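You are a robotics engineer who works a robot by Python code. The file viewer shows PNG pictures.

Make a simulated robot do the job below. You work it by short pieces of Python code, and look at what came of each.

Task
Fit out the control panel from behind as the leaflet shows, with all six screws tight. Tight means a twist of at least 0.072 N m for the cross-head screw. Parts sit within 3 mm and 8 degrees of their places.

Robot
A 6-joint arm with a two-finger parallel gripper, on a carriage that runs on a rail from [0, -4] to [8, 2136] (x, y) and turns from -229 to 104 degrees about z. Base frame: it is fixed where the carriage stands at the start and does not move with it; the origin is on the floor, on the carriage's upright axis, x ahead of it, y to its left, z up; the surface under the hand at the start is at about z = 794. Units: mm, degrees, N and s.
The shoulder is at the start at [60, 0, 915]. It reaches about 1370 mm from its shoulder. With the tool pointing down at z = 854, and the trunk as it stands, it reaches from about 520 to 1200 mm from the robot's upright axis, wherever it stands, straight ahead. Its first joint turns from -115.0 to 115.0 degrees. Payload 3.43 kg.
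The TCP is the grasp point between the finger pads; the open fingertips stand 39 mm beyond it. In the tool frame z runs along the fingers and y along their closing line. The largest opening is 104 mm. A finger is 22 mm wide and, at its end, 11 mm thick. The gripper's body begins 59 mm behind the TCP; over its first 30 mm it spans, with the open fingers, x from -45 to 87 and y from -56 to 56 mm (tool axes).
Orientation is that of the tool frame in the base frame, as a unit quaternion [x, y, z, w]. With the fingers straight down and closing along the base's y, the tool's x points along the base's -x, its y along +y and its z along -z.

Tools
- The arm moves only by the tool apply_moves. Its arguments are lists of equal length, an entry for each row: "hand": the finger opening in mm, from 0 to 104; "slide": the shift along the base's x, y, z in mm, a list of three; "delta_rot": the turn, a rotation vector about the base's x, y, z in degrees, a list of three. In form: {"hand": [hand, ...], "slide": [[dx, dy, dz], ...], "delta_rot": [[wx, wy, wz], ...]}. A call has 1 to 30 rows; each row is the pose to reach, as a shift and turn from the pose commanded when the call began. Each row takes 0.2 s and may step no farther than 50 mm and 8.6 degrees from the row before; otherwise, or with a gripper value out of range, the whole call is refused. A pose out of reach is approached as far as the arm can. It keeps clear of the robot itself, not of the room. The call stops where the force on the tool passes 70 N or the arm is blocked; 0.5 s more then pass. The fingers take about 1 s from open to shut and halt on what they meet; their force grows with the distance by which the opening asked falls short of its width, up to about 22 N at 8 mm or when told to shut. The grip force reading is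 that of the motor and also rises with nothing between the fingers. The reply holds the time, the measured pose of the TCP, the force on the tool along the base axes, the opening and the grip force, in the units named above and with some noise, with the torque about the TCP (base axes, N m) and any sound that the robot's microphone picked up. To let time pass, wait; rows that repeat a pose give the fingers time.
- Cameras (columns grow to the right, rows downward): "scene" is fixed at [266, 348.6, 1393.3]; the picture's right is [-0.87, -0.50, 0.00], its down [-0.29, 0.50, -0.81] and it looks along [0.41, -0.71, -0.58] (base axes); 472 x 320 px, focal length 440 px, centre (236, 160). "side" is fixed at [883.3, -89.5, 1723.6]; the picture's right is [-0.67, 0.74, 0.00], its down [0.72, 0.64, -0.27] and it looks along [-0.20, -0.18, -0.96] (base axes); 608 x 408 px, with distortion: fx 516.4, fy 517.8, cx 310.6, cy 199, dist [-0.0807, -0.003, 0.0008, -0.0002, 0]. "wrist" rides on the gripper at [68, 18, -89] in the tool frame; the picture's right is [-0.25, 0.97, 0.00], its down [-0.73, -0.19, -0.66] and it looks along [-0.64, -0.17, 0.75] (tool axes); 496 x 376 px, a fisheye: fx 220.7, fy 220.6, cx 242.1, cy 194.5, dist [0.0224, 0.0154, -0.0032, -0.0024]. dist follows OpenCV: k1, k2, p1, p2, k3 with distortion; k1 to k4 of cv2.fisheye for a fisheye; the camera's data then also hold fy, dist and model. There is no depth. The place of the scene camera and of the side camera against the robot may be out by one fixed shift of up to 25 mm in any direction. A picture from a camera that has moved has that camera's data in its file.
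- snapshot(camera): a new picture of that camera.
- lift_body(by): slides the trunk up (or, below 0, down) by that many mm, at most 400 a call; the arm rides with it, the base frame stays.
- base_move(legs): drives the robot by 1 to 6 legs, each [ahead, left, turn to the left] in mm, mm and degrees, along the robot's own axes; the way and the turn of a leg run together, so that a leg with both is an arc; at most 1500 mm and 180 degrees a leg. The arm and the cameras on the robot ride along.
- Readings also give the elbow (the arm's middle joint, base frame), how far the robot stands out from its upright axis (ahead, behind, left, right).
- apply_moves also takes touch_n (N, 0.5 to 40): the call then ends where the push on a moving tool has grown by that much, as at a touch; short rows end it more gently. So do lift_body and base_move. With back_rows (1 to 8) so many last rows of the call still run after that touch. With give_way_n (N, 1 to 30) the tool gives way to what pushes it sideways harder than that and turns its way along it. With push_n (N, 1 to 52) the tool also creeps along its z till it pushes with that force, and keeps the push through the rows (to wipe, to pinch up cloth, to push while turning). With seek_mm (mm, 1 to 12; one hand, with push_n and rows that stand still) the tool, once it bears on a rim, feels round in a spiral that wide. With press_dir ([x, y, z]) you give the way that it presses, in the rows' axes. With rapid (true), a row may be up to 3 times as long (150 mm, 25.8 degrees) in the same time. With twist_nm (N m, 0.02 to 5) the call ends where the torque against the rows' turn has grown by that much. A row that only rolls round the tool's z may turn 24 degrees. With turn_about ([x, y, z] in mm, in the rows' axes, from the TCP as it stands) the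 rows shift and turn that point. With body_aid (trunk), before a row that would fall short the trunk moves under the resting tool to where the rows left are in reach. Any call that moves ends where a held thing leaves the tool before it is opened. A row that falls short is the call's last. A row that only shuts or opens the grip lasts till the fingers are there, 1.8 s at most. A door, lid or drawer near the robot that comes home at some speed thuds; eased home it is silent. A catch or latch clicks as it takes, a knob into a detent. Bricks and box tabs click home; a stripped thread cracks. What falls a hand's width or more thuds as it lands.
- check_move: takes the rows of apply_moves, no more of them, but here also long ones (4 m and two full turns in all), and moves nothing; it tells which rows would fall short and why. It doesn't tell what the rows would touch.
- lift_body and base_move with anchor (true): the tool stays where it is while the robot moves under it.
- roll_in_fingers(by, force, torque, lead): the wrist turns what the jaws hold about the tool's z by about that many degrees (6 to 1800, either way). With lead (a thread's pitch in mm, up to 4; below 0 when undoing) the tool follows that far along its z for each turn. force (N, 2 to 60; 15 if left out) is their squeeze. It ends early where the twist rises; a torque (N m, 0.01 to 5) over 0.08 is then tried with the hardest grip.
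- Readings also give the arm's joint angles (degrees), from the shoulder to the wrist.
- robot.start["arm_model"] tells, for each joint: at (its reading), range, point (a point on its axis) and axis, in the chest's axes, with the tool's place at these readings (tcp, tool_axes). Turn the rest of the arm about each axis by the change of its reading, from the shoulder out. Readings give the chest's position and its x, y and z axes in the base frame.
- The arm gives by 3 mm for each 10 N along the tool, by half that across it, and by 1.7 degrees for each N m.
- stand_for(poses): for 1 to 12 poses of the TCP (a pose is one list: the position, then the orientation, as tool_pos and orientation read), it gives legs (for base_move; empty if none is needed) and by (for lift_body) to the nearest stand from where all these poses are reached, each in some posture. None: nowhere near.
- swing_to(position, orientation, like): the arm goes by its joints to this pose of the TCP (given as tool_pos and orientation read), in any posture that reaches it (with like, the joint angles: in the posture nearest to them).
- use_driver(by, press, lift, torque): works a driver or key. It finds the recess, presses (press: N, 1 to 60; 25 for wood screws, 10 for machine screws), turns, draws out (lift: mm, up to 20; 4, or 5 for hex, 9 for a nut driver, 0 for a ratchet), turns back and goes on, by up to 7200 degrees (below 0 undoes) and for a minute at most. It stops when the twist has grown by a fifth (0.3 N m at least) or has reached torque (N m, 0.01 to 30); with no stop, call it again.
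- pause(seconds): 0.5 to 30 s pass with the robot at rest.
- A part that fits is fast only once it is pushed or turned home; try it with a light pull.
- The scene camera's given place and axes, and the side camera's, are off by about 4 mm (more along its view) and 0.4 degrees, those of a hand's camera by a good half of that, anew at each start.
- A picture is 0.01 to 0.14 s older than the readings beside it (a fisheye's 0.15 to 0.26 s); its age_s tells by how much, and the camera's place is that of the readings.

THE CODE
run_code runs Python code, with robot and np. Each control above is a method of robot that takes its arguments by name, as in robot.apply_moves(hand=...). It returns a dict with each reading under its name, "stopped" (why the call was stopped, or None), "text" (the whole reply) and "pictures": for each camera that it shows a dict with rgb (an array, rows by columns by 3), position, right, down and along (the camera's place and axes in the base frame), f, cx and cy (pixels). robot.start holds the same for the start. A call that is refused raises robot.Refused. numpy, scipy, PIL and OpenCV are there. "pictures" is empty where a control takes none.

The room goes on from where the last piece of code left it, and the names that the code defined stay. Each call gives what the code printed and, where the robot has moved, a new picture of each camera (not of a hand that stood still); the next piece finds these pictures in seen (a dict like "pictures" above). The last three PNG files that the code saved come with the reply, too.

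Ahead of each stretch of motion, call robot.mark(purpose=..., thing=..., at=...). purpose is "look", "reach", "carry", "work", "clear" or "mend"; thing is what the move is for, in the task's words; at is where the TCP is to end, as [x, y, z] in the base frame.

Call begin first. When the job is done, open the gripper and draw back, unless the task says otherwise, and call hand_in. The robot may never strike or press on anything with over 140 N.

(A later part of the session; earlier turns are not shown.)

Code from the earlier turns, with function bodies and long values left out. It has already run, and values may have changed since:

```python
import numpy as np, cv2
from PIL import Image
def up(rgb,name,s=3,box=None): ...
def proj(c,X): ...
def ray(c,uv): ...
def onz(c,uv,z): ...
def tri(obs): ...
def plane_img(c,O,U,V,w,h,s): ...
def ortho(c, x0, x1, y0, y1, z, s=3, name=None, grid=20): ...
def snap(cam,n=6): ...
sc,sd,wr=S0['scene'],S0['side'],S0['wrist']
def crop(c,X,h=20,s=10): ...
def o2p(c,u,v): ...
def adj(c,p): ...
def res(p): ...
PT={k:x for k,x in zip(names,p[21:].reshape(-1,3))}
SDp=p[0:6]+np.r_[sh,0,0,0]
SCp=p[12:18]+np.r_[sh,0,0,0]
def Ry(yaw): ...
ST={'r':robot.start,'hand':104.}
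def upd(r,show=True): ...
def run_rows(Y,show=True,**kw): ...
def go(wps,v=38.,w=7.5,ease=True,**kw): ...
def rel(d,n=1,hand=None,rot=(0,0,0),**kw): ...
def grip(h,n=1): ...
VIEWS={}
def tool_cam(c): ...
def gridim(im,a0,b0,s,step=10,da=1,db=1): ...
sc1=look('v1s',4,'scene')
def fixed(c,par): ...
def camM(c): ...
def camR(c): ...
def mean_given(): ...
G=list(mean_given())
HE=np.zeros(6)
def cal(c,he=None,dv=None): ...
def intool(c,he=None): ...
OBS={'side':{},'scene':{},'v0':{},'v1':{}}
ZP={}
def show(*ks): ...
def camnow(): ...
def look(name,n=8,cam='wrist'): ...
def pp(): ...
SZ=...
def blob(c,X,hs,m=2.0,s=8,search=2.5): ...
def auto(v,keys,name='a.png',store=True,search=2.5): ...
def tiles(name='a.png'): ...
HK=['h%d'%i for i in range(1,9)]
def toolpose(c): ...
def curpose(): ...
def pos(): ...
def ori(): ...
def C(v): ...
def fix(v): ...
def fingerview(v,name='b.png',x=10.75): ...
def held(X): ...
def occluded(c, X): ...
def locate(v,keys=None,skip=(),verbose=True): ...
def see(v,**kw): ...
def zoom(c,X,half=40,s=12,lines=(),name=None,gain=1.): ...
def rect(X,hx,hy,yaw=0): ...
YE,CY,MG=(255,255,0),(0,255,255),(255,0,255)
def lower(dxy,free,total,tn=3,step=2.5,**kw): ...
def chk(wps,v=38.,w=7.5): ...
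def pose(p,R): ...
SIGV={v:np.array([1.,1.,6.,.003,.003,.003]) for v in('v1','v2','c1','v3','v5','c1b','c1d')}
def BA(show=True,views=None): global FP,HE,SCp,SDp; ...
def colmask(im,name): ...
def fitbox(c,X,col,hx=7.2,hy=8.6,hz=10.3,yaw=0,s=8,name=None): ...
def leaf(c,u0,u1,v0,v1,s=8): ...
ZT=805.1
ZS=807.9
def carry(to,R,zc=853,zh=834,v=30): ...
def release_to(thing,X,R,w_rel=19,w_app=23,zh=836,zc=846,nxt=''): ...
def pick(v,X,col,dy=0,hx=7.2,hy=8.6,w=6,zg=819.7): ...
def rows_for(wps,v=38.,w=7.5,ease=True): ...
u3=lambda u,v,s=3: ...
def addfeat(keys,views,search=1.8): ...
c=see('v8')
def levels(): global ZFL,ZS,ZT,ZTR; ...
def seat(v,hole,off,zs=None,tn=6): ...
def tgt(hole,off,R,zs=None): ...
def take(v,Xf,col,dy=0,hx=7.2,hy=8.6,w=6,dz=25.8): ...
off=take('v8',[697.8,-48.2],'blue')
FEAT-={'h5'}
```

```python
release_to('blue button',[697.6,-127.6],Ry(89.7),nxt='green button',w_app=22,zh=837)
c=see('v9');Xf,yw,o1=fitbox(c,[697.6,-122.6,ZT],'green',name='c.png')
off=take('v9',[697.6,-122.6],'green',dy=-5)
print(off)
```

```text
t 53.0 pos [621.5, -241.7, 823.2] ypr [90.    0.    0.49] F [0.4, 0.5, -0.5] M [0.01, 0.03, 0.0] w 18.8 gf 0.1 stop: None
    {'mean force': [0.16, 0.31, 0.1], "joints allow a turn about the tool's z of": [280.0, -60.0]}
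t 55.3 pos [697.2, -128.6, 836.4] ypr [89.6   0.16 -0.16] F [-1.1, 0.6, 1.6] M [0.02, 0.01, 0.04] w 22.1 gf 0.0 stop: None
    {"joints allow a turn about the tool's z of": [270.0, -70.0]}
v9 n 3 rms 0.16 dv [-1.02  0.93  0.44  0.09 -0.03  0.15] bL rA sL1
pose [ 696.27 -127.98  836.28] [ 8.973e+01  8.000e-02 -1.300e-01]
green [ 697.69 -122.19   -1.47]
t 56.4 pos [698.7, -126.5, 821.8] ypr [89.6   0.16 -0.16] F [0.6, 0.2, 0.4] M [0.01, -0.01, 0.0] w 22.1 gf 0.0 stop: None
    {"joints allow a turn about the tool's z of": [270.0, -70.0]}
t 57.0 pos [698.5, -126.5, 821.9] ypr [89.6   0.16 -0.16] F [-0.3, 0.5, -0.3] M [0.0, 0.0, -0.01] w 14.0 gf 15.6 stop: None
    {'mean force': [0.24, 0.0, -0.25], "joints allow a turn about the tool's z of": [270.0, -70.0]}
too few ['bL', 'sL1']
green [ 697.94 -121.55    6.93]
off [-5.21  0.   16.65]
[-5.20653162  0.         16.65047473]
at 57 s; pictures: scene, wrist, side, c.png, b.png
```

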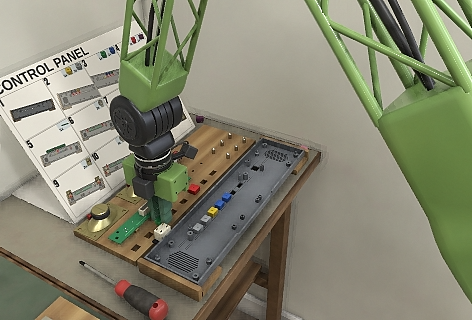

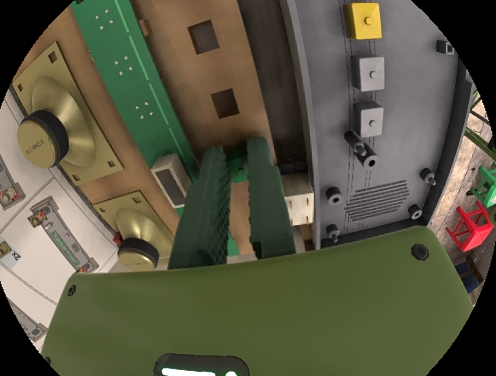

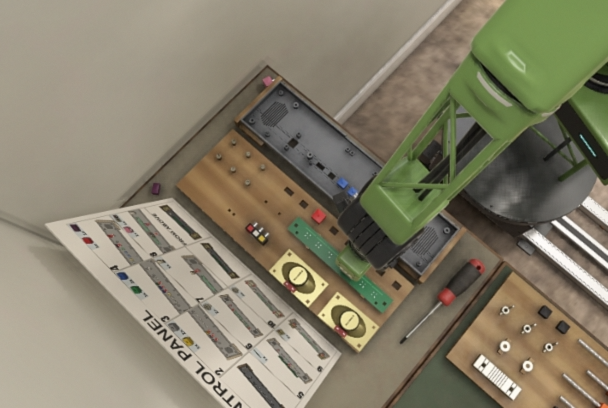

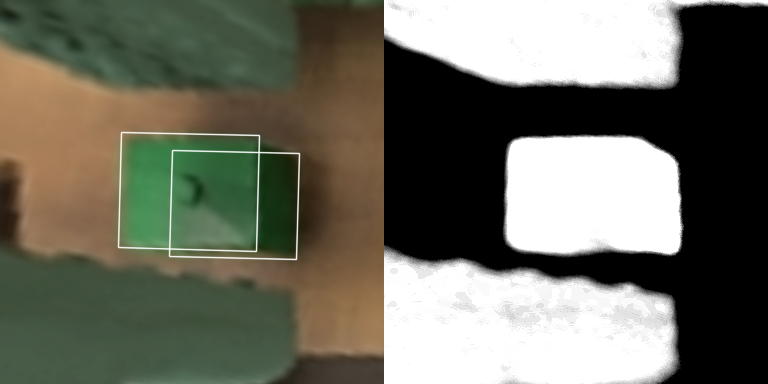

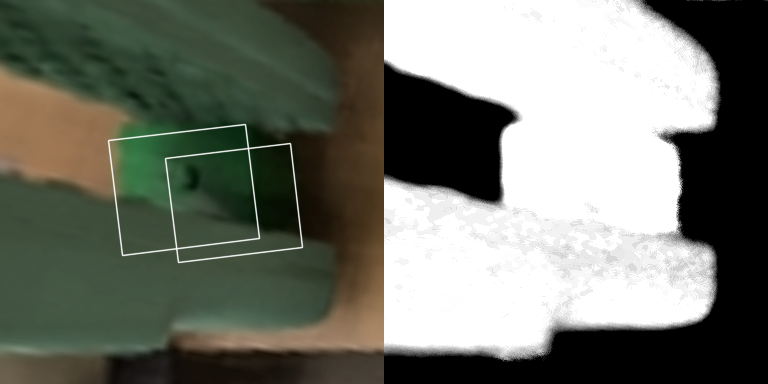

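```python
for i in range(8):
    PT['k%d'%i]=np.array([697.7-0.06*i,-48.2-37.2*i,ZTR]);SZ['k%d'%i]=(5.6,7.1)
SZ['k7']=(4.7,9.3);SZ['k5']=(8.3,8.3)
for v,ks in {'v8g':['k1'],'v8':['k1'],'v9':['k3','k4'],'v7g':['k4'],'v7':['k4'],'v6':['k7'],'g3':['k7'],'v4':['k4','k7'],'v5':['k7'],'c5':['k4','k6','k7'],'c5b':['k4','k6','k7'],'c4b':['k4','k6','k7','k3'],'v9g':['k3','k4']}.items(): auto(v,ks,store=False,search=2.5)
tiles('a.png')
```

```text
at 57 s; pictures: a.png
```

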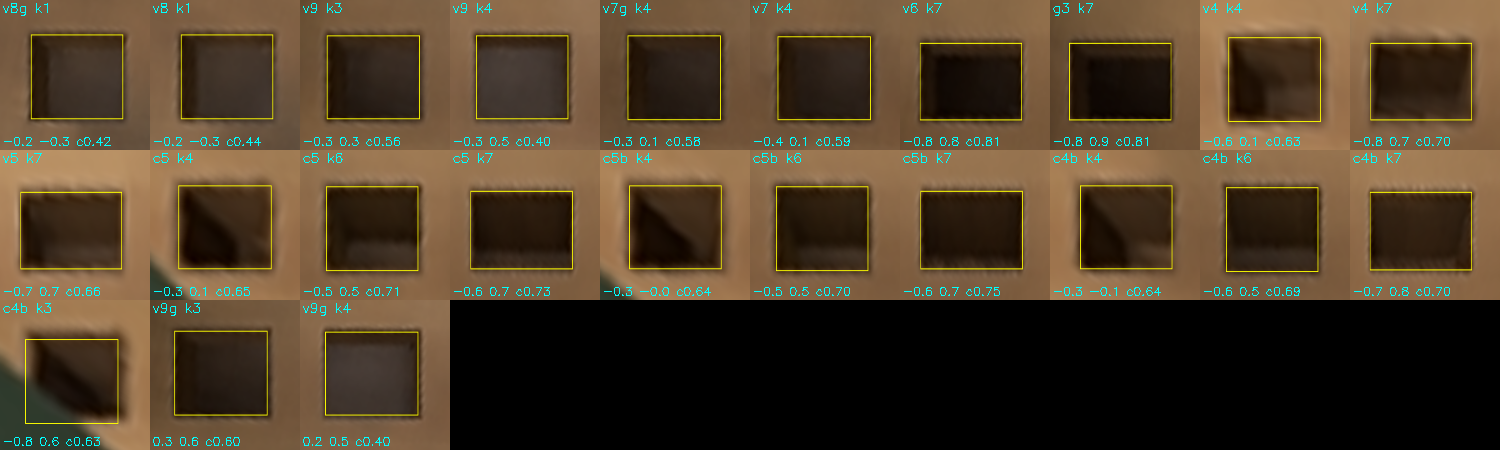

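```python
for v,ks in {'v8g':['k1'],'v8':['k1'],'v9':['k3','k4'],'v7g':['k4'],'v7':['k4'],'v6':['k7'],'g3':['k7'],'v4':['k4','k7'],'v5':['k7'],'c5':['k4','k6','k7'],'c5b':['k4','k6','k7'],'c4b':['k4','k6','k7'],'v9g':['k3','k4','bL','sL1']}.items(): auto(v,ks,search=2.5)
ST.pop('tiles')
BA(False);levels();FEAT|={'k1','k3','k4','k6','k7'};fix('v9g');show('k1','k3','k4','k6','k7','h6');print(ZTR,ZFL)
def along_off(c,col,ztop,hl,hz=10.3,x0=0,yt=2.5,name=None):
    # offset of a held box along the fingers' width, from its far top edge and near bottom edge
    d=intool(c);zt=ztop;s=10
    im=plane_img(d,[x0-25,yt-2,zt],[1,0,0],[0,1,0],50,4,s);pr=im.astype(float).mean(0)
    return im,pr
c=C('v9g');zt=c['TP'][2]-ZT
def toolview(v,zt,name='b.png',s=16,A=25,gain=1.6,step=5):
    im=plane_img(intool(VIEWS[v]),[-A,-A,zt],[1,0,0],[0,1,0],2*A,2*A,s);im=gridim(np.clip(im*gain,0,255).astype(np.uint8),-A,-A,s,step)
    if name:Image.fromarray(im).save(name)
    return im
toolview('v9g',zt);print(zt,G[0]+HE[:3])
```

```text
cam in tool [ 65.87  19.29 -89.16] rot [ 0.11 -0.21  0.12] FP [ 0.91 70.36 24.98 10.91]
pose [ 698.58 -127.2   821.52] [89.64  0.11 -0.22]
k1 [697.8 -85.5 794.5]; k3 [ 697.2 -160.2  797. ]; k4 [ 697.3 -196.8  795.1]; k6 [ 696.9 -270.8  795.4]; k7 [ 696.5 -307.7  795.6]; h6 [ 621.9 -268.5  798.4]; 
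795.3025368072405 798.3657374250432
15.916155635744417 [ 65.87225705  19.29392526 -89.15737194]
at 57 s; pictures: b.png
```

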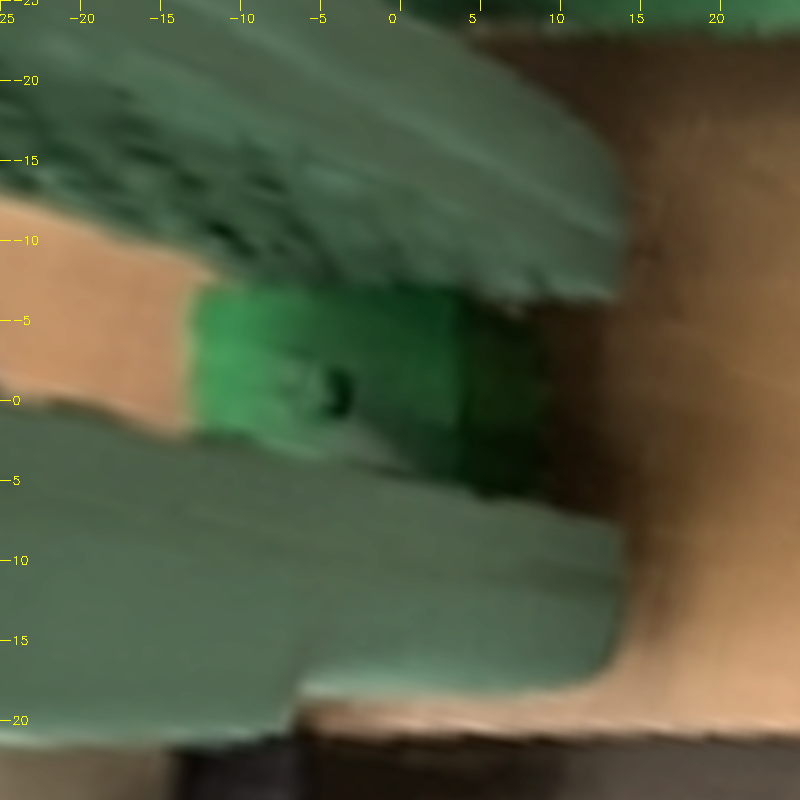

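```python
for k in('k1','k3','k4','k6','k7'):ZP[k]=(795.3,0.25)
BA(False);levels();fix('v9g')
off=np.array([-4.8,0,pos()[2]-ZT]);print(off)
T_=tgt('h6',off,Ry(89.7));robot.mark(purpose='carry',thing='green button',at=list(T_))
carry(T_,Ry(89.7),zh=T_[2]+11.5,zc=856);seat('c6','h6',off)
```

```text
cam in tool [ 65.88  19.28 -89.11] rot [ 0.11 -0.22  0.12] FP [ 0.91 70.32 24.98 10.92]
pose [ 698.59 -127.22  821.52] [89.63  0.11 -0.21]
[-4.8         0.         15.98833707]
t 59.6 pos [623.0, -273.7, 834.5] ypr [89.68  0.16  0.  ] F [0.2, -0.3, -0.5] M [0.0, -0.02, 0.04] w 14.0 gf 15.5 stop: None
    {"joints allow a turn about the tool's z of": [280.0, -60.0]}
c6 n 12 rms 0.10 dv [ 0.16  0.76  0.3   0.   -0.09  0.01] bR h7 jA jB k6 k7 p3 p4 t1 t2 t3 t4
pose [ 622.79 -273.21  835.02] [ 8.965e+01 -2.000e-02  0.000e+00]
corr [-0.95 -0.05] drop 10.4
t 61.0 pos [621.9, -274.1, 824.4] ypr [89.68  0.16  0.  ] F [1.0, -0.9, 1.5] M [-0.05, -0.03, -0.01] w 14.0 gf 15.6 stop: None
    {"joints allow a turn about the tool's z of": [280.0, -60.0]}
c6b n 11 rms 0.14 dv [-0.27  0.37  1.4  -0.01 -0.16 -0.02] bR h7 jA jB k6 k7 p3 p4 t1 t2 t3
pose [ 621.69 -273.    825.97] [ 8.962e+01 -5.000e-02  5.000e-02]
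top [ 621.74 -268.19  809.99] err [-0.13  0.28  1.38]
at 61 s; pictures: scene, wrist, side, a.png
```

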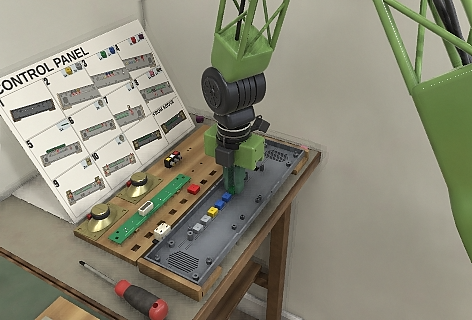

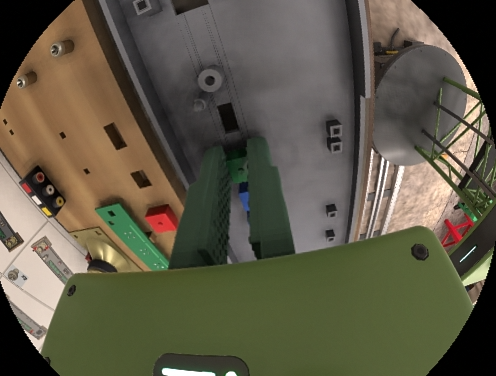

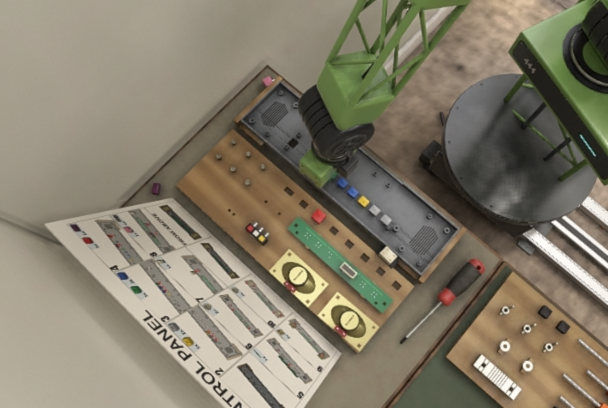

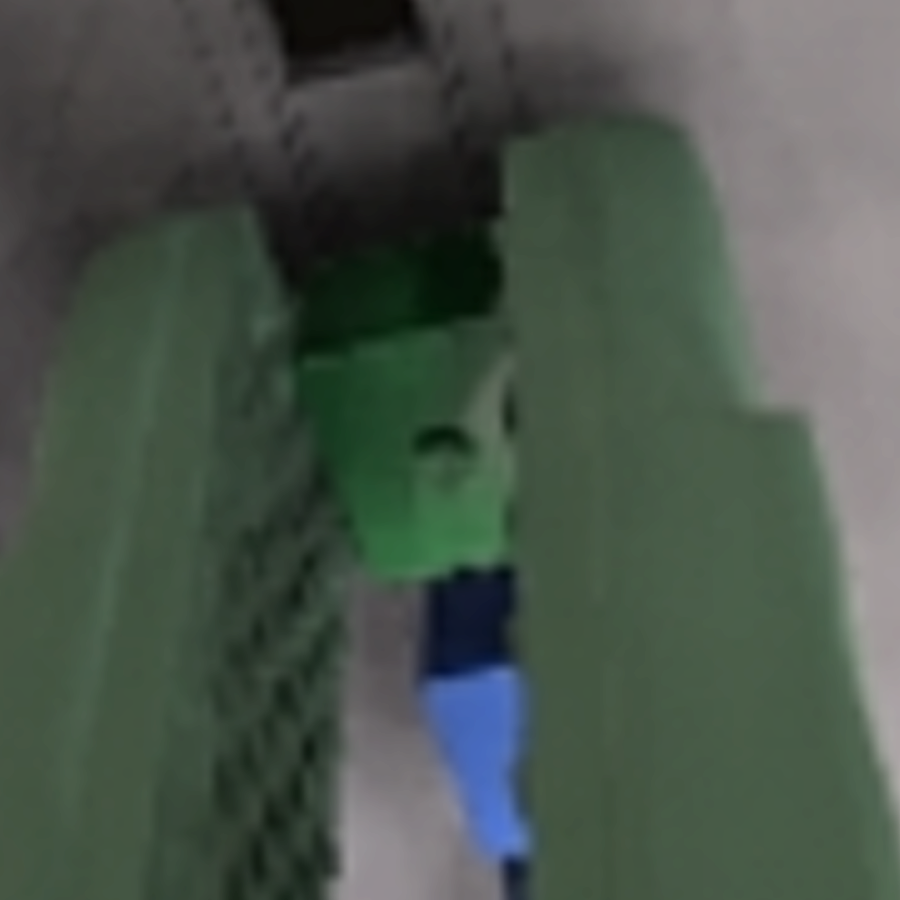

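```python
FEAT-={'h6'};FEAT|={'k0','k2'};FEAT-={'k0','k2'}
SIGV['c6b']=np.array([1,1,3,.002,.002,.002])
ST['r'].pop('fix')
p0=pos();robot.mark(purpose='clear',thing='green button',at=list(p0+[0,0,22]));grip(19)
p0=pos();robot.mark(purpose='reach',thing='red button',at=[697,-233.6,822.5])
go([(p0+[0,0,15],None,19),(p0+[14,8,27],Ry(75),24),([688,-238,851],Ry(8),29),([697,-233.6,840],Ry(-0.3),29)],v=30,w=8.2)
c=see('v10');Xf,yw,o1=fitbox(c,[697,-233.6,ZT],'red',10,10,name='b.png')
ortho(c,675,720,-257,-211,ZT,20,'a.png',5);
```

```text
t 61.8 pos [621.9, -274.0, 824.3] ypr [89.68  0.16  0.  ] F [-0.3, 0.1, 1.6] M [0.02, 0.01, 0.01] w 19.2 gf 0.0 stop: None
    {'mean force': [0.27, 0.06, 0.42], "joints allow a turn about the tool's z of": [280.0, -60.0]}
t 65.7 pos [696.0, -234.6, 839.0] ypr [-0.23  0.   -0.  ] F [0.1, 0.6, 0.2] M [0.0, 0.02, -0.04] w 28.6 gf 0.0 stop: None
    {"joints allow a turn about the tool's z of": [190.0, -150.0]}
v10 n 14 rms 0.27 dv [ 0.08  0.    0.32  0.    0.06 -0.05] bR h7 h8 k1 k3 k7 p1 p2 p3 p4 sR1 t2 wA wB
pose [ 697.01 -234.31  839.41] [-0.28  0.08  0.01]
red [ 697.4  -234.18   -0.83]
at 66 s; pictures: scene, wrist, side, b.png, a.png
```

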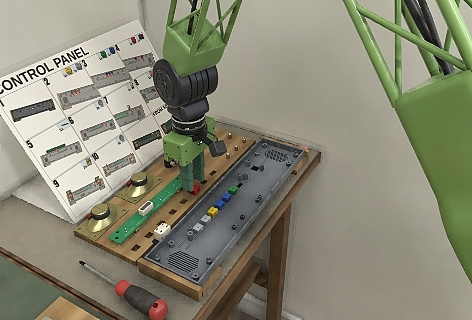

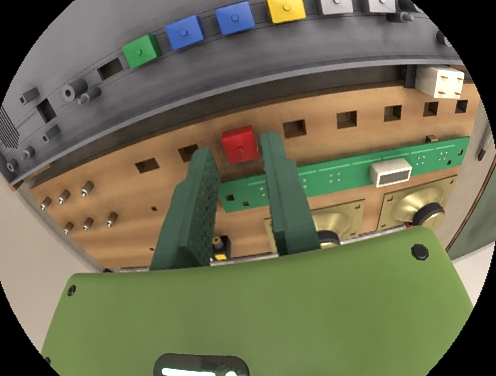

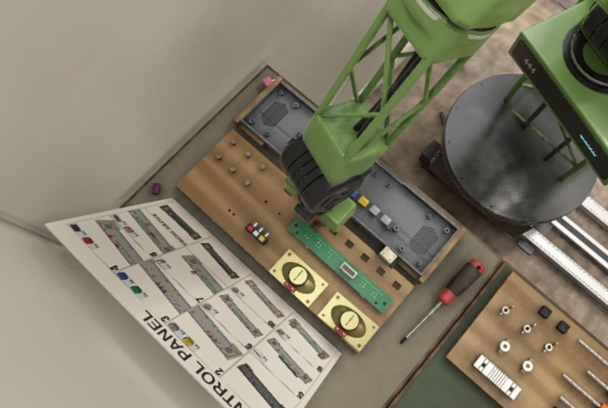

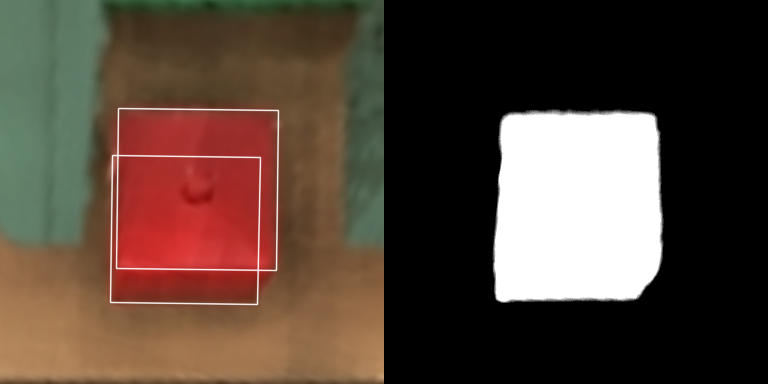

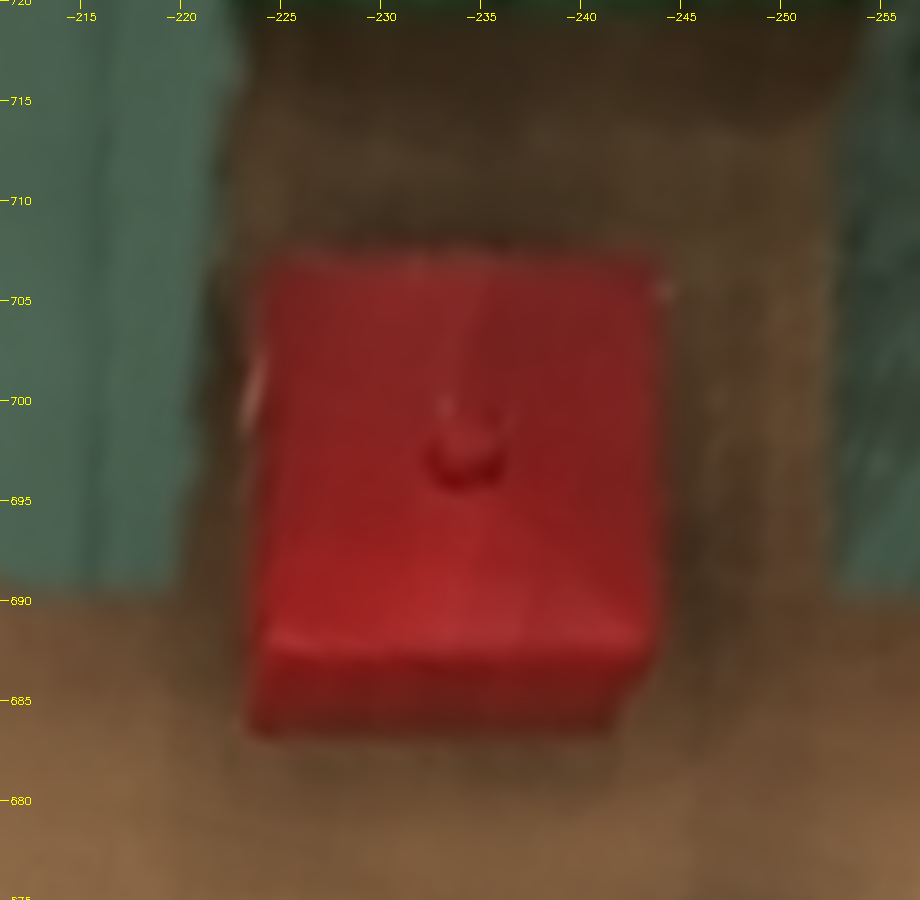

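```python
go([([697.4,-234.0,ZTR+27],None,27)],v=7,touch_n=5,ease=False)
grip(11.5);c=see('v10g');zt=c['TP'][2]-ZT
Xg,yw,o2=fitbox(c,[697.4,-234,ZT],'red',10,10)
off=c['TR'].inv().apply(np.r_[697.4,-234,ZT]-c['TP']);off[1]=0;print('off',np.round(off,2));toolview('v10g',zt)
if ST['r']['grip_width']>18:
    T_=tgt('h8',off,Ry(-0.3));robot.mark(purpose='carry',thing='red button',at=list(T_))
    carry(T_,Ry(-0.3),zh=T_[2]+17,zc=857);c=see('c8',skip=['h8']);B=c['TP']+c['TR'].apply(off);print(B,PT['h8'],PT['wA'],PT['wB']);zoom(c,B,45,10,name='a.png',gain=1.4);
```

```text
t 67.0 pos [694.9, -233.3, 819.5] ypr [-0.23  0.   -0.  ] F [0.1, 0.2, 0.3] M [-0.02, 0.01, -0.02] w 26.8 gf 0.1 stop: None
    {"joints allow a turn about the tool's z of": [190.0, -150.0]}
t 67.7 pos [694.9, -233.4, 819.5] ypr [-0.23  0.   -0.  ] F [0.7, 0.2, -0.7] M [-0.01, 0.02, 0.01] w 20.0 gf 16.7 stop: None
    {'mean force': [-0.03, -0.08, 0.31], "joints allow a turn about the tool's z of": [190.0, -150.0]}
v10g n 11 rms 0.20 dv [ 1.56 -0.51  0.56 -0.03  0.14 -0.05] bR h7 h8 k1 k3 k4 k7 p1 p2 t2 wB
pose [ 696.98 -233.66  820.64] [-0.23  0.16 -0.02]
red [ 697.44 -234.56   -5.56]
off [-0.47  0.   15.11]
t 69.9 pos [621.5, -365.5, 842.1] ypr [-0.23  0.   -0.  ] F [-0.5, 0.3, 0.8] M [0.0, 0.02, 0.01] w 20.0 gf 21.6 stop: None
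    {"joints allow a turn about the tool's z of": [200.0, -140.0]}
c8 n 11 rms 0.19 dv [ 0.48 -0.16 -1.    0.01 -0.05 -0.02] bR h7 jA jB k3 k4 k6 k7 sR1 sR2 wA
pose [ 621.8  -365.52  841.17] [-0.19 -0.01  0.  ]
[ 622.26458581 -365.5187723   826.06302132] [ 621.22308994 -366.21199699  798.45340832] [ 604.62481201 -366.26259176  813.52573907] [ 638.55255086 -366.47436114  813.44273251]
at 70 s; pictures: scene, wrist, side, b.png, a.png
```

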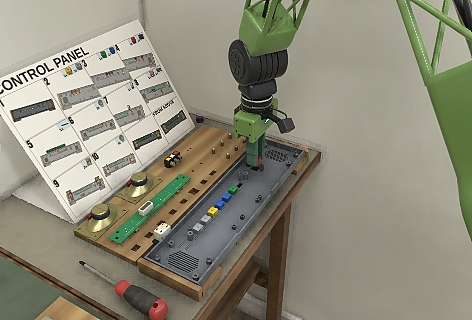

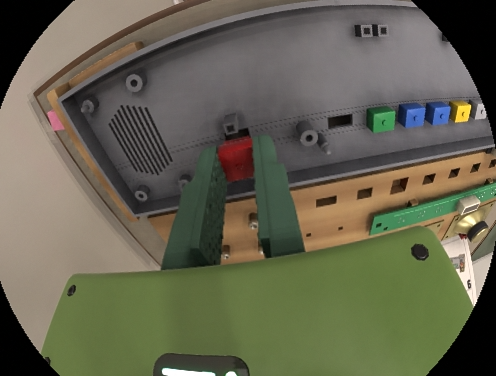

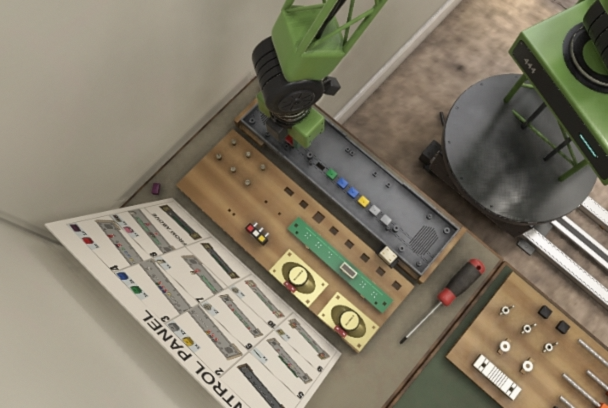

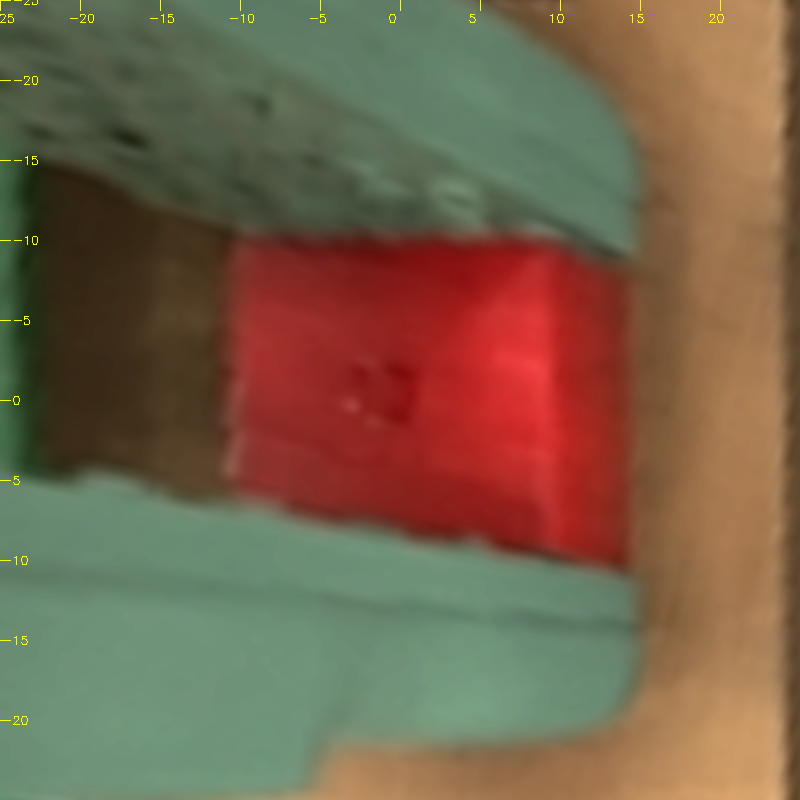

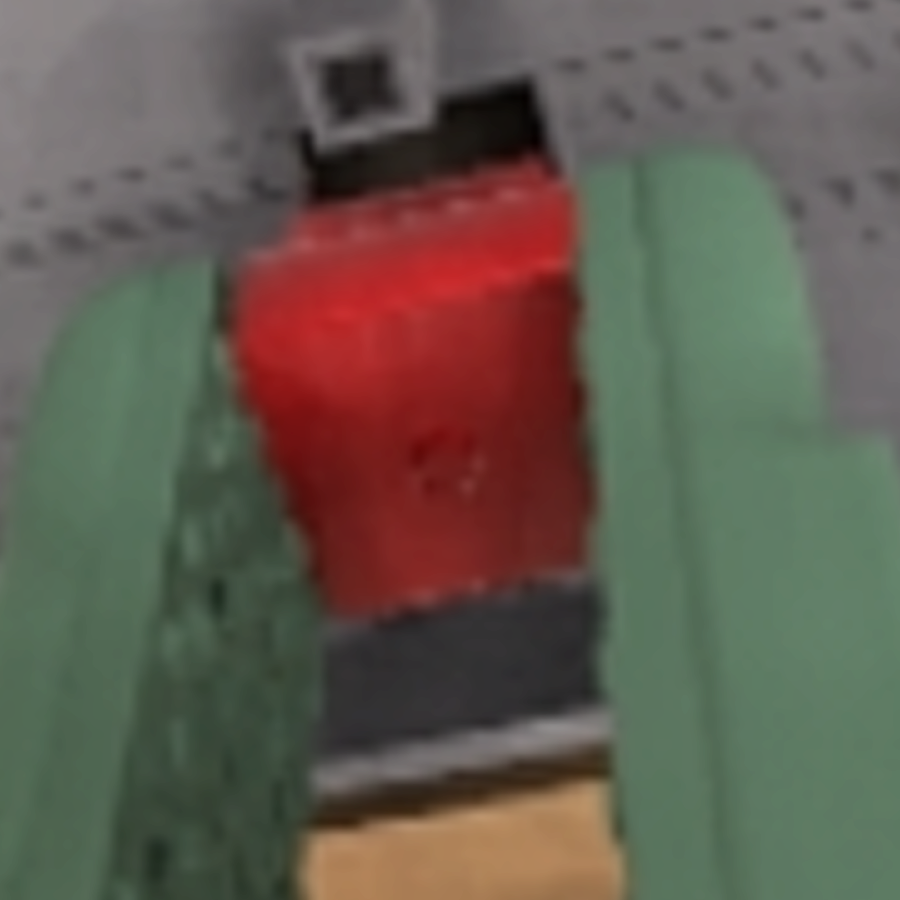

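```python
lower([-0.8,-0.8],6,19.3,tn=6)
c=see('c8b',skip=['h8']);B=c['TP']+c['TR'].apply(off);print(B,ZS);zoom(c,B,45,10,name='a.png',gain=1.4)
X,e=tri([(adj(sd,SDp),(156,188.3)),(adj(sc,SCp),(199.5,119)),(C('v1'),u3(210,768)),(C('v0'),(168.6,200.8))]);print(X,e)
PU=X
Image.fromarray(np.hstack([zoom(cc,X,12,16,gain=1.6) for cc in(adj(sd,SDp),adj(sc,SCp),C('v0'),C('v1'))])).save('b.png')
Image.fromarray(np.hstack([ortho(cc,790,900,-560,-440,X[2]+4,6,None,10) for cc in(adj(sd,SDp),C('v0'))])).save('c.png')
```

```text
t 71.7 pos [619.8, -366.7, 824.0] ypr [-0.23 -0.11  0.11] F [3.5, 0.7, -0.6] M [0.06, -0.13, -0.01] w 20.0 gf 21.8 stop: None
    {"joints allow a turn about the tool's z of": [200.0, -140.0]}
c8b n 7 rms 0.17 dv [ 0.36  0.46  0.76  0.02 -0.    0.03] bR h7 jA jB sR1 sR2 wA
pose [ 621.19 -366.65  824.77] [-0.17 -0.07  0.12]
[ 621.67451087 -366.62065873  809.66014395] 808.6072409156201
[ 858.40364005 -498.74148398  789.40857497] [array([-0. ,  0.4]), array([0.1, 0. ]), array([-0.1,  0.1]), array([-0. , -0.1])]
at 72 s; pictures: scene, wrist, side, a.png, b.png, c.png
```

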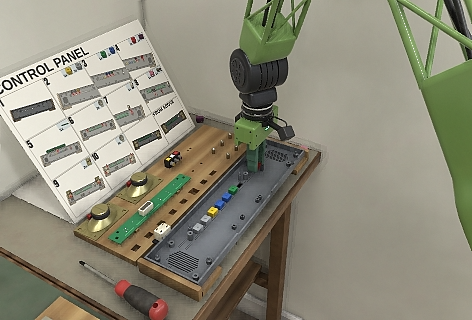

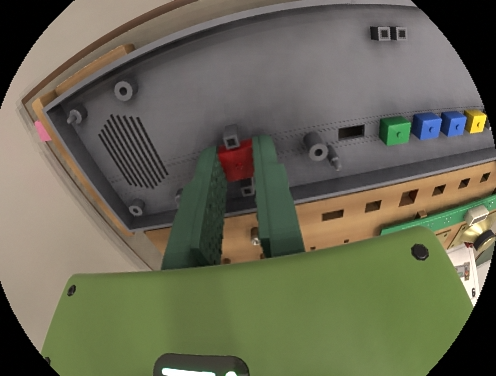

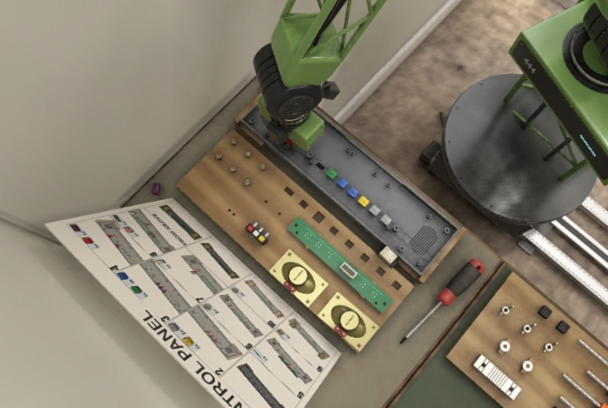

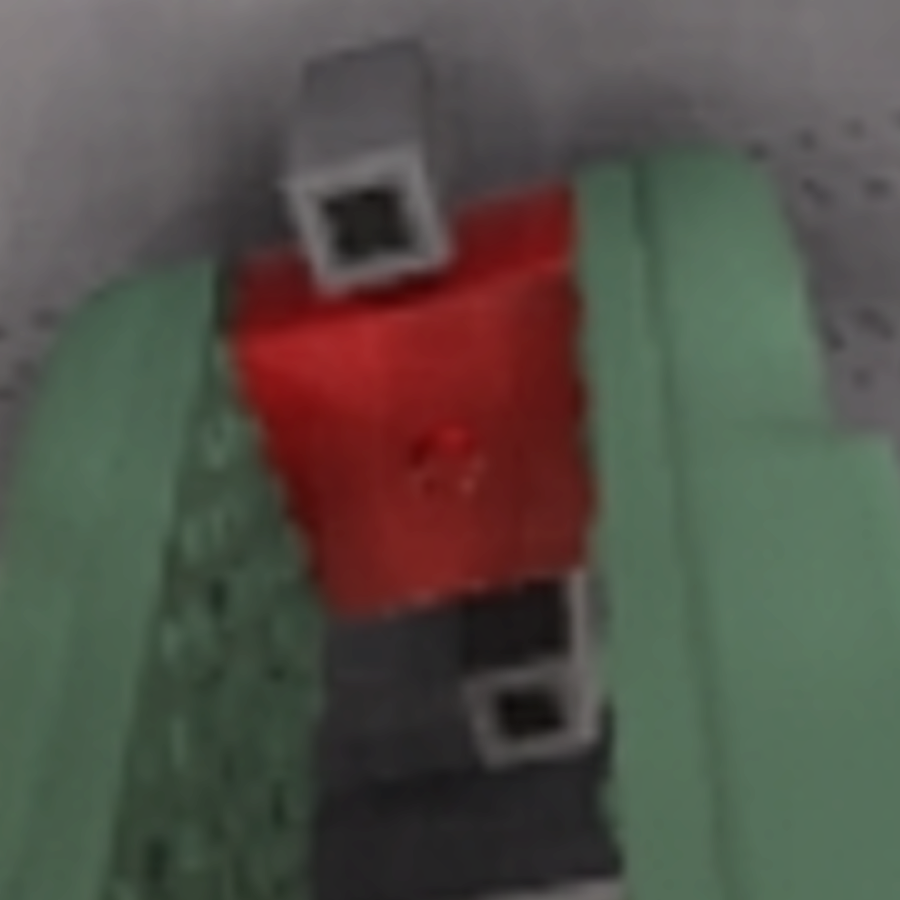

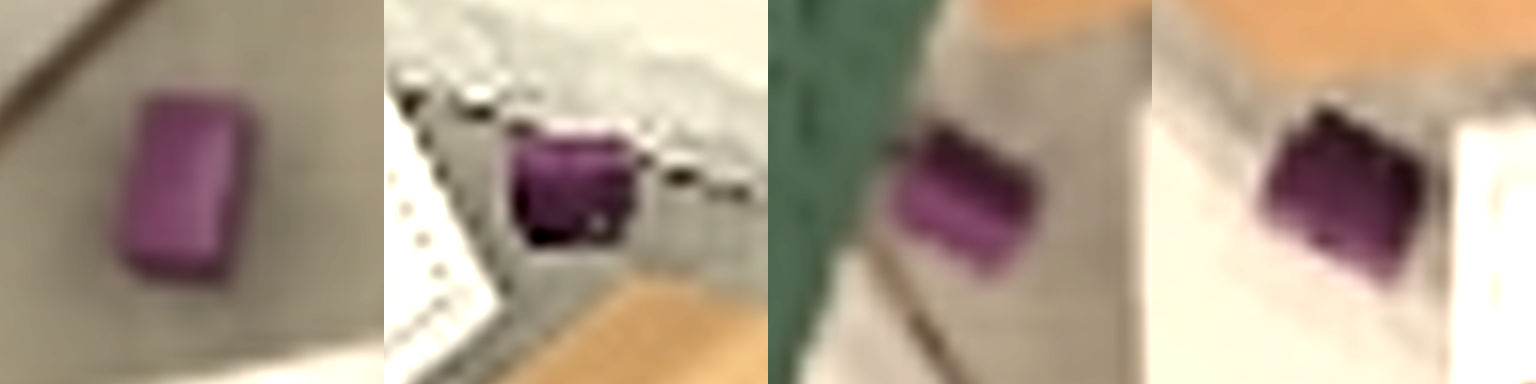

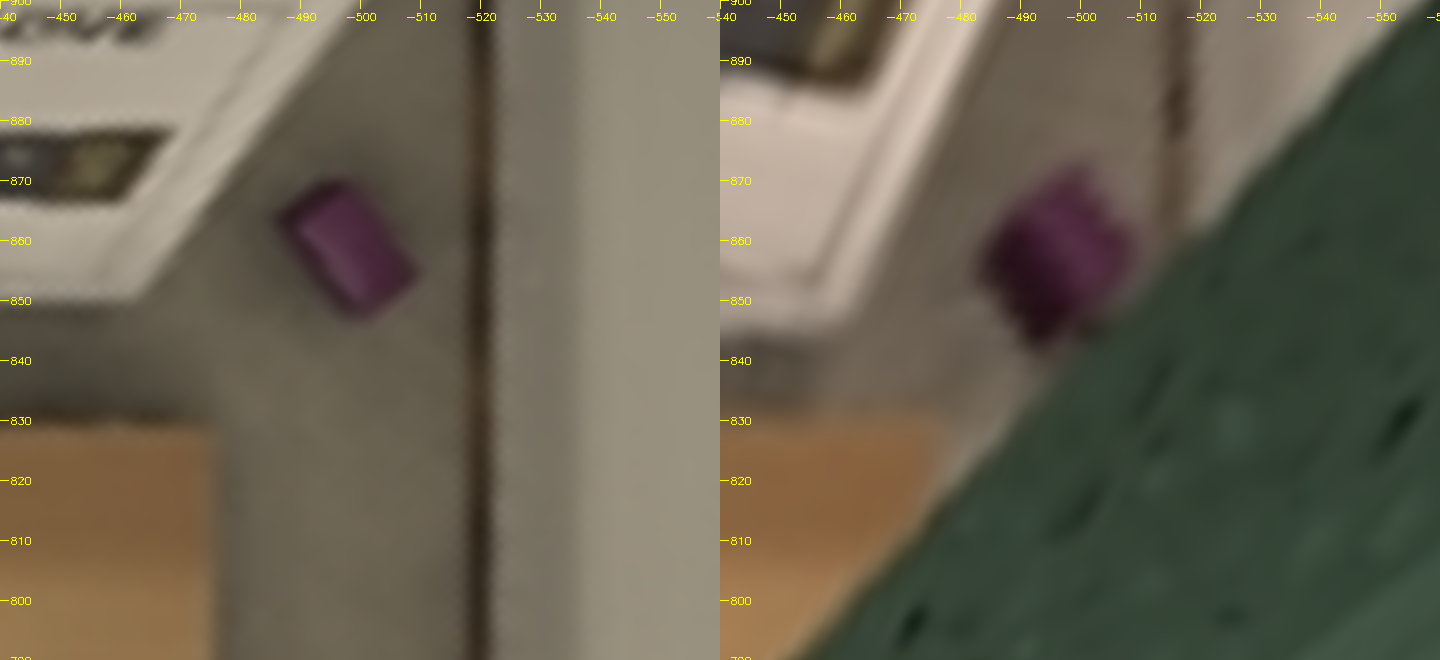

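```python
FEAT-={'h8'}
SD,SC=adj(sd,SDp),adj(sc,SCp)
s2=adj(look('s',4,'side'),SDp);s3=adj(look('s',4,'scene'),SCp)
up(s2['rgb'],'a.png',3,(0,0,480,300))
up(s3['rgb'],'b.png',4,(150,0,400,320))
ct=intool(wr)
for uv in((75,274),(240,264),(432,227)):
    d=ray(ct,uv);print(np.round(ct['position']+d*(-59-ct['position'][2])/d[2],1))
im=np.hstack([ortho(C('c2'),100,1100,-900,200,0,0.7,None,100),ortho(C('v0'),100,1100,-900,200,0,0.7,None,100)])
Image.fromarray(np.hstack([ortho(s2,0,1000,-800,-300,0,1,None,50),ortho(C('v0'),0,1000,-800,-300,0,1,None,50),ortho(SC,0,1000,-800,-300,0,1,None,50)])).save('c.png')
```

```text
[ 16.7 -61.6 -59. ]
[ 17.    5.8 -59. ]
[ 14.5  62.  -59. ]
at 72 s; pictures: a.png, b.png, c.png
```

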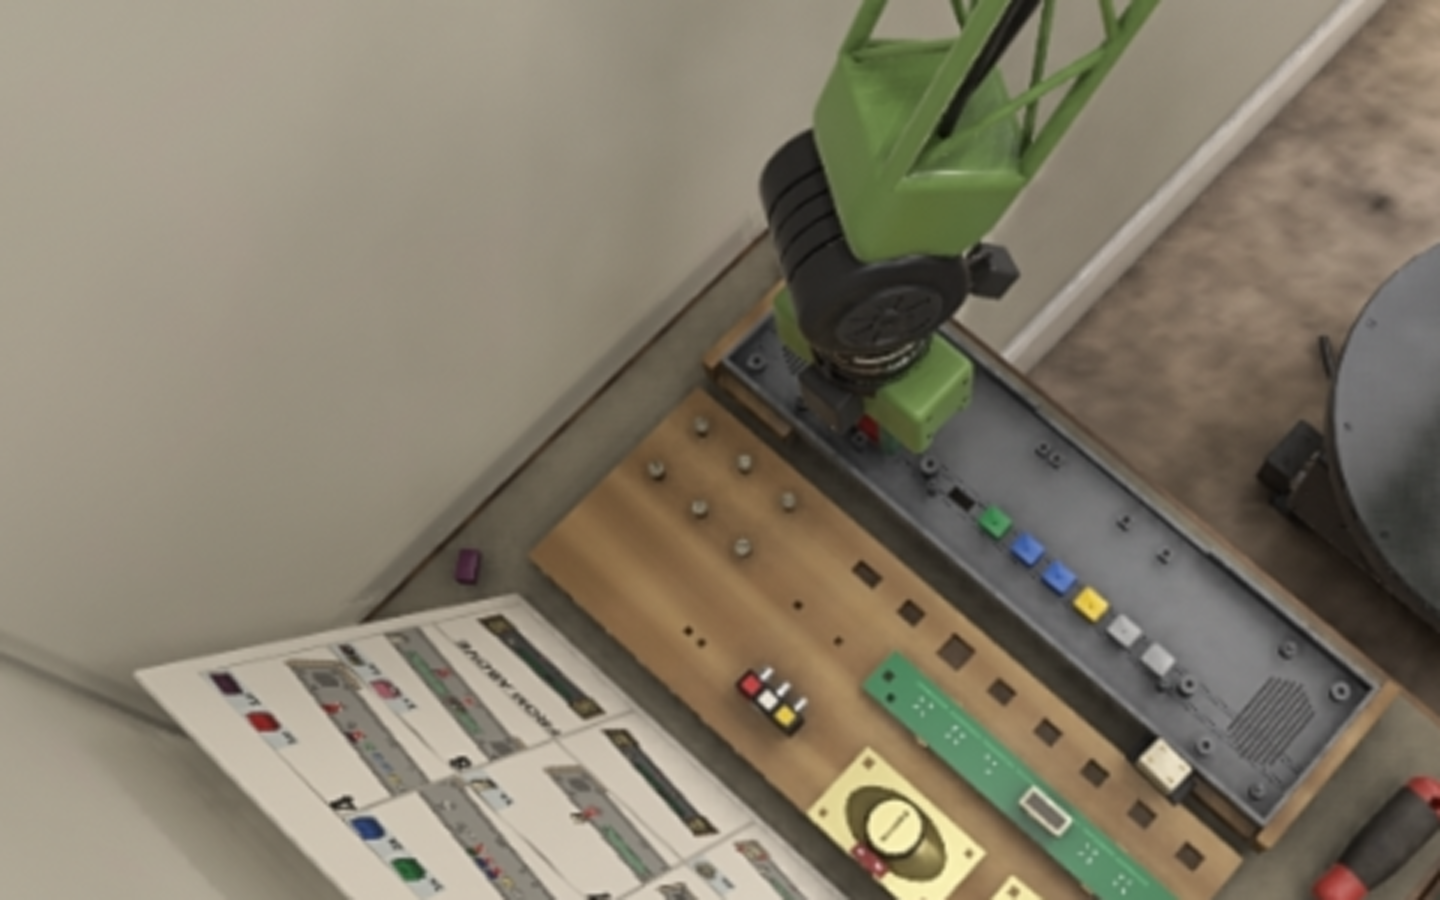

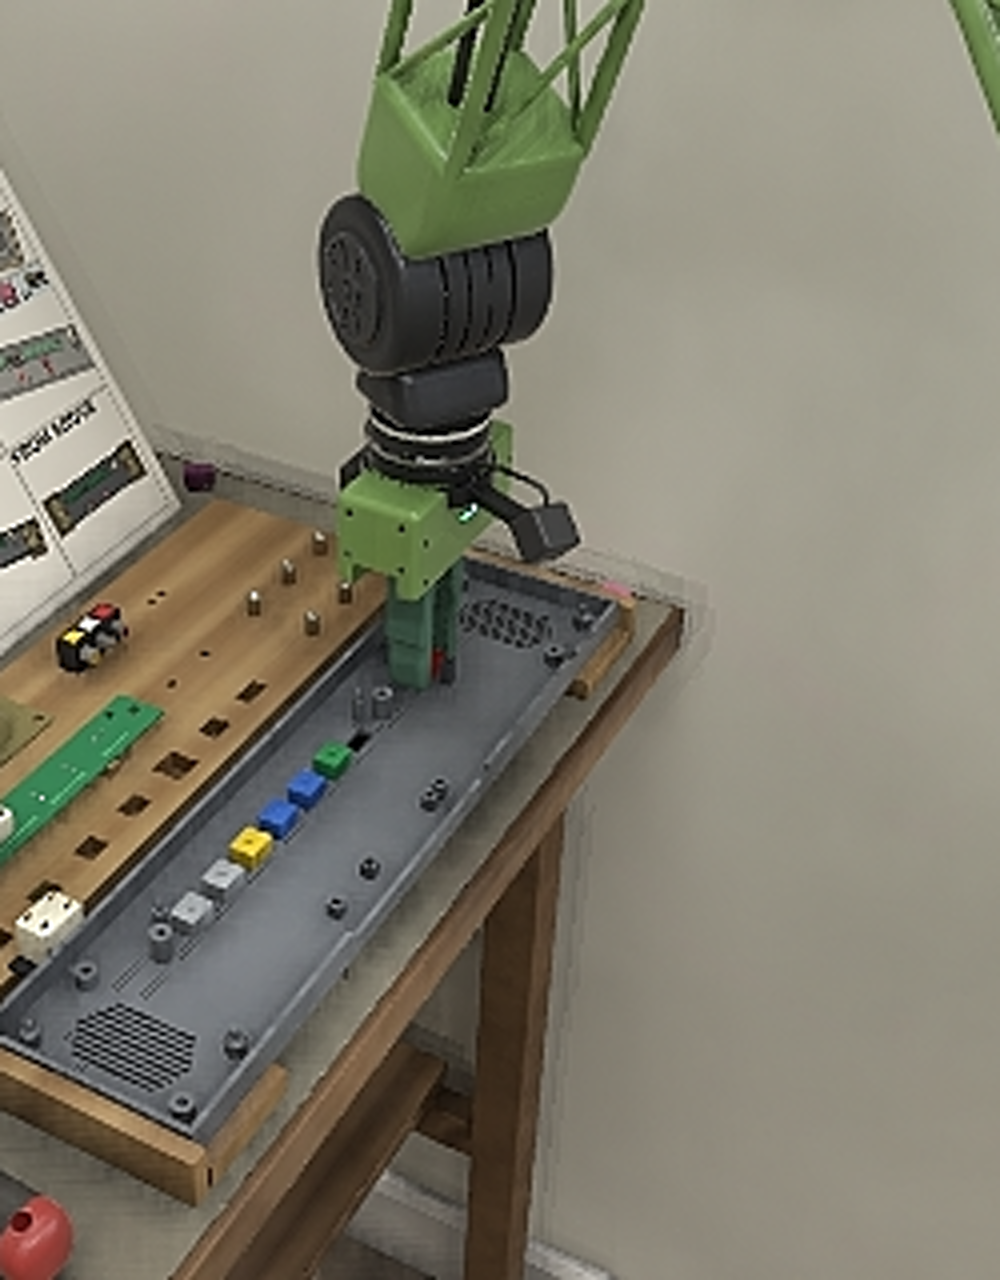

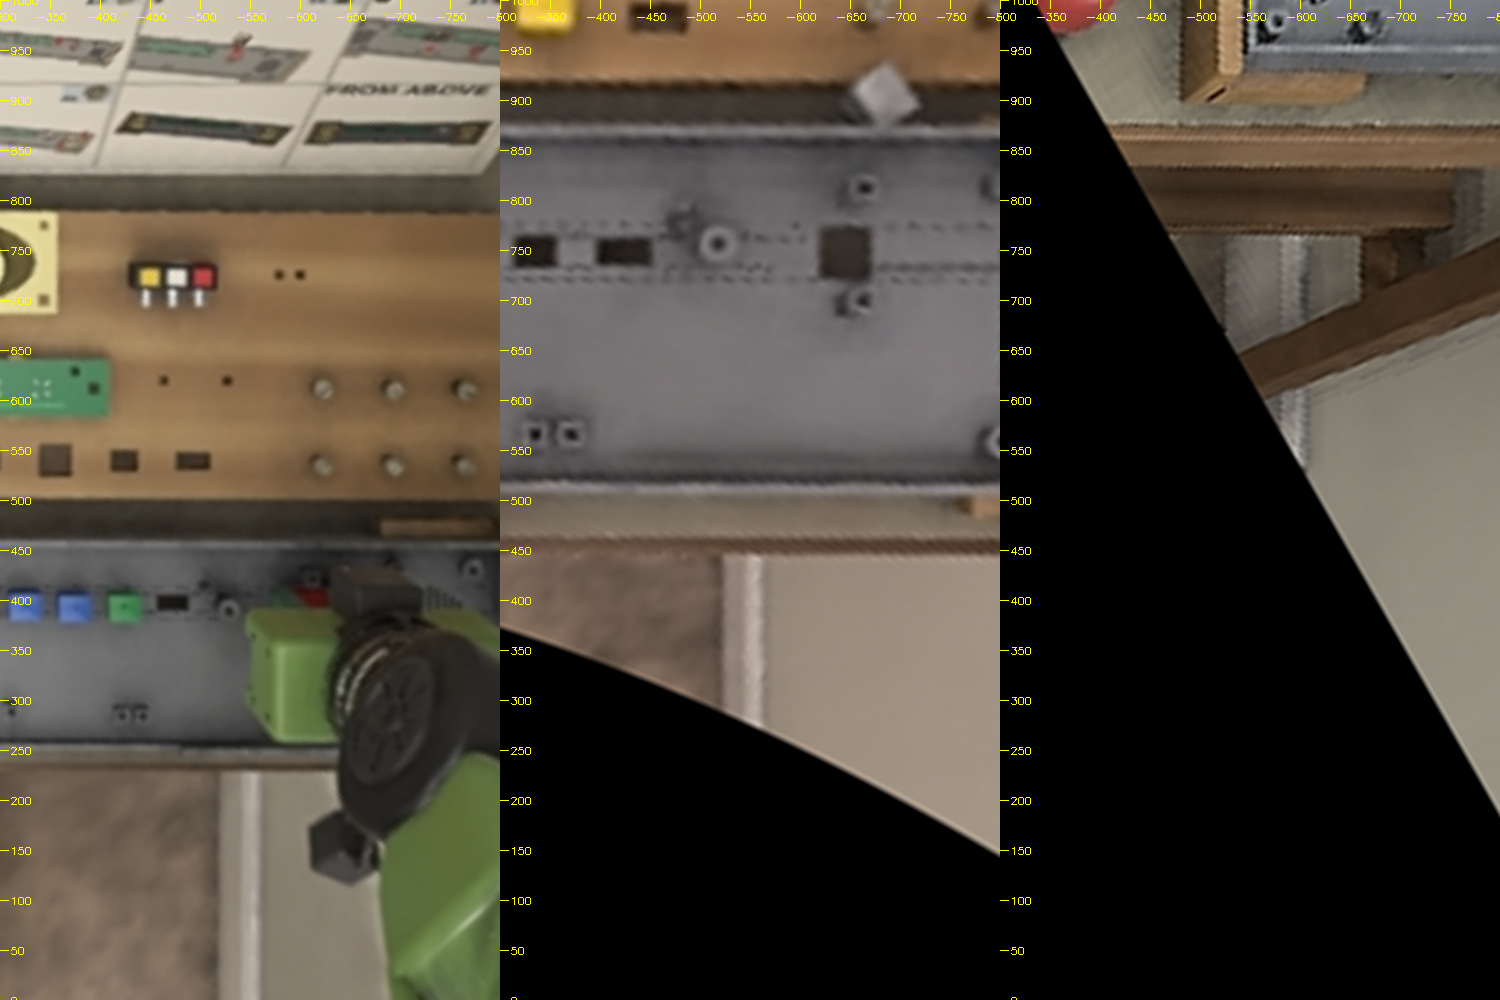

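```python
BL,e=tri([(SC,(75,223)),(SD,(341,353))]);print(BL,e)
BR,e=tri([(SC,(195,126)),(SD,(172.5,198)),(C('v0'),(180,195)),(C('v1'),u3(232,757))]);print(BR,e)
TR,e=tri([(SC,(139,20)),(SD,(45,222.5))]);print(TR,e)
def box(x0,x1,y0,y1,z0,z1): return np.array([[x,y,z] for z in(z0,z1) for x,y in((x0,y0),(x1,y0),(x1,y1),(x0,y1))],float)
GB={'body':box(-24,24,-57,57,-59,-108),'back':box(-46,-24,-22,22,-70,-115),'cam':box(55,92,0,38,-75,-118),'fl':box(-33,33,-33,33,-108,-175)}
def drawg(c,tp,R,half=55,s=7,ctr=(0,0,-80)):
    L=[]
    for b in GB.values():
        Q=tp+R.apply(b);L+=[(Q[:4],YE),(Q[4:],CY)]+[(Q[[i,i+4]],MG) for i in range(4)]
    return zoom(c,tp+R.apply(ctr),half,s,L)
tp,R=pos(),ori()
Image.fromarray(np.hstack([drawg(s2,tp,R),drawg(s3,tp,R)])).save('a.png')
c=C('v0');c1=C('v1')
Image.fromarray(np.hstack([drawg(SD,c['TP'],c['TR'],65,6),drawg(adj(sc1,SCp),c1['TP']-[0,0,2.5],c1['TR'],55,780/110)])).save('b.png')
```

```text
[850.05607152 -45.52269215 786.56352534] [array([-0.2,  0.1]), array([-0.1, -0.2])]
[ 850.06666772 -463.11406193  787.94252226] [array([-0.2,  0.3]), array([-0.1, -0.2]), array([ 0.1, -0. ]), array([-0.3,  0. ])]
[ 999.77381939 -468.11675587 1042.25549269] [array([ 0.1, -0. ]), array([0.1, 0.2])]
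at 72 s; pictures: a.png, b.png
```

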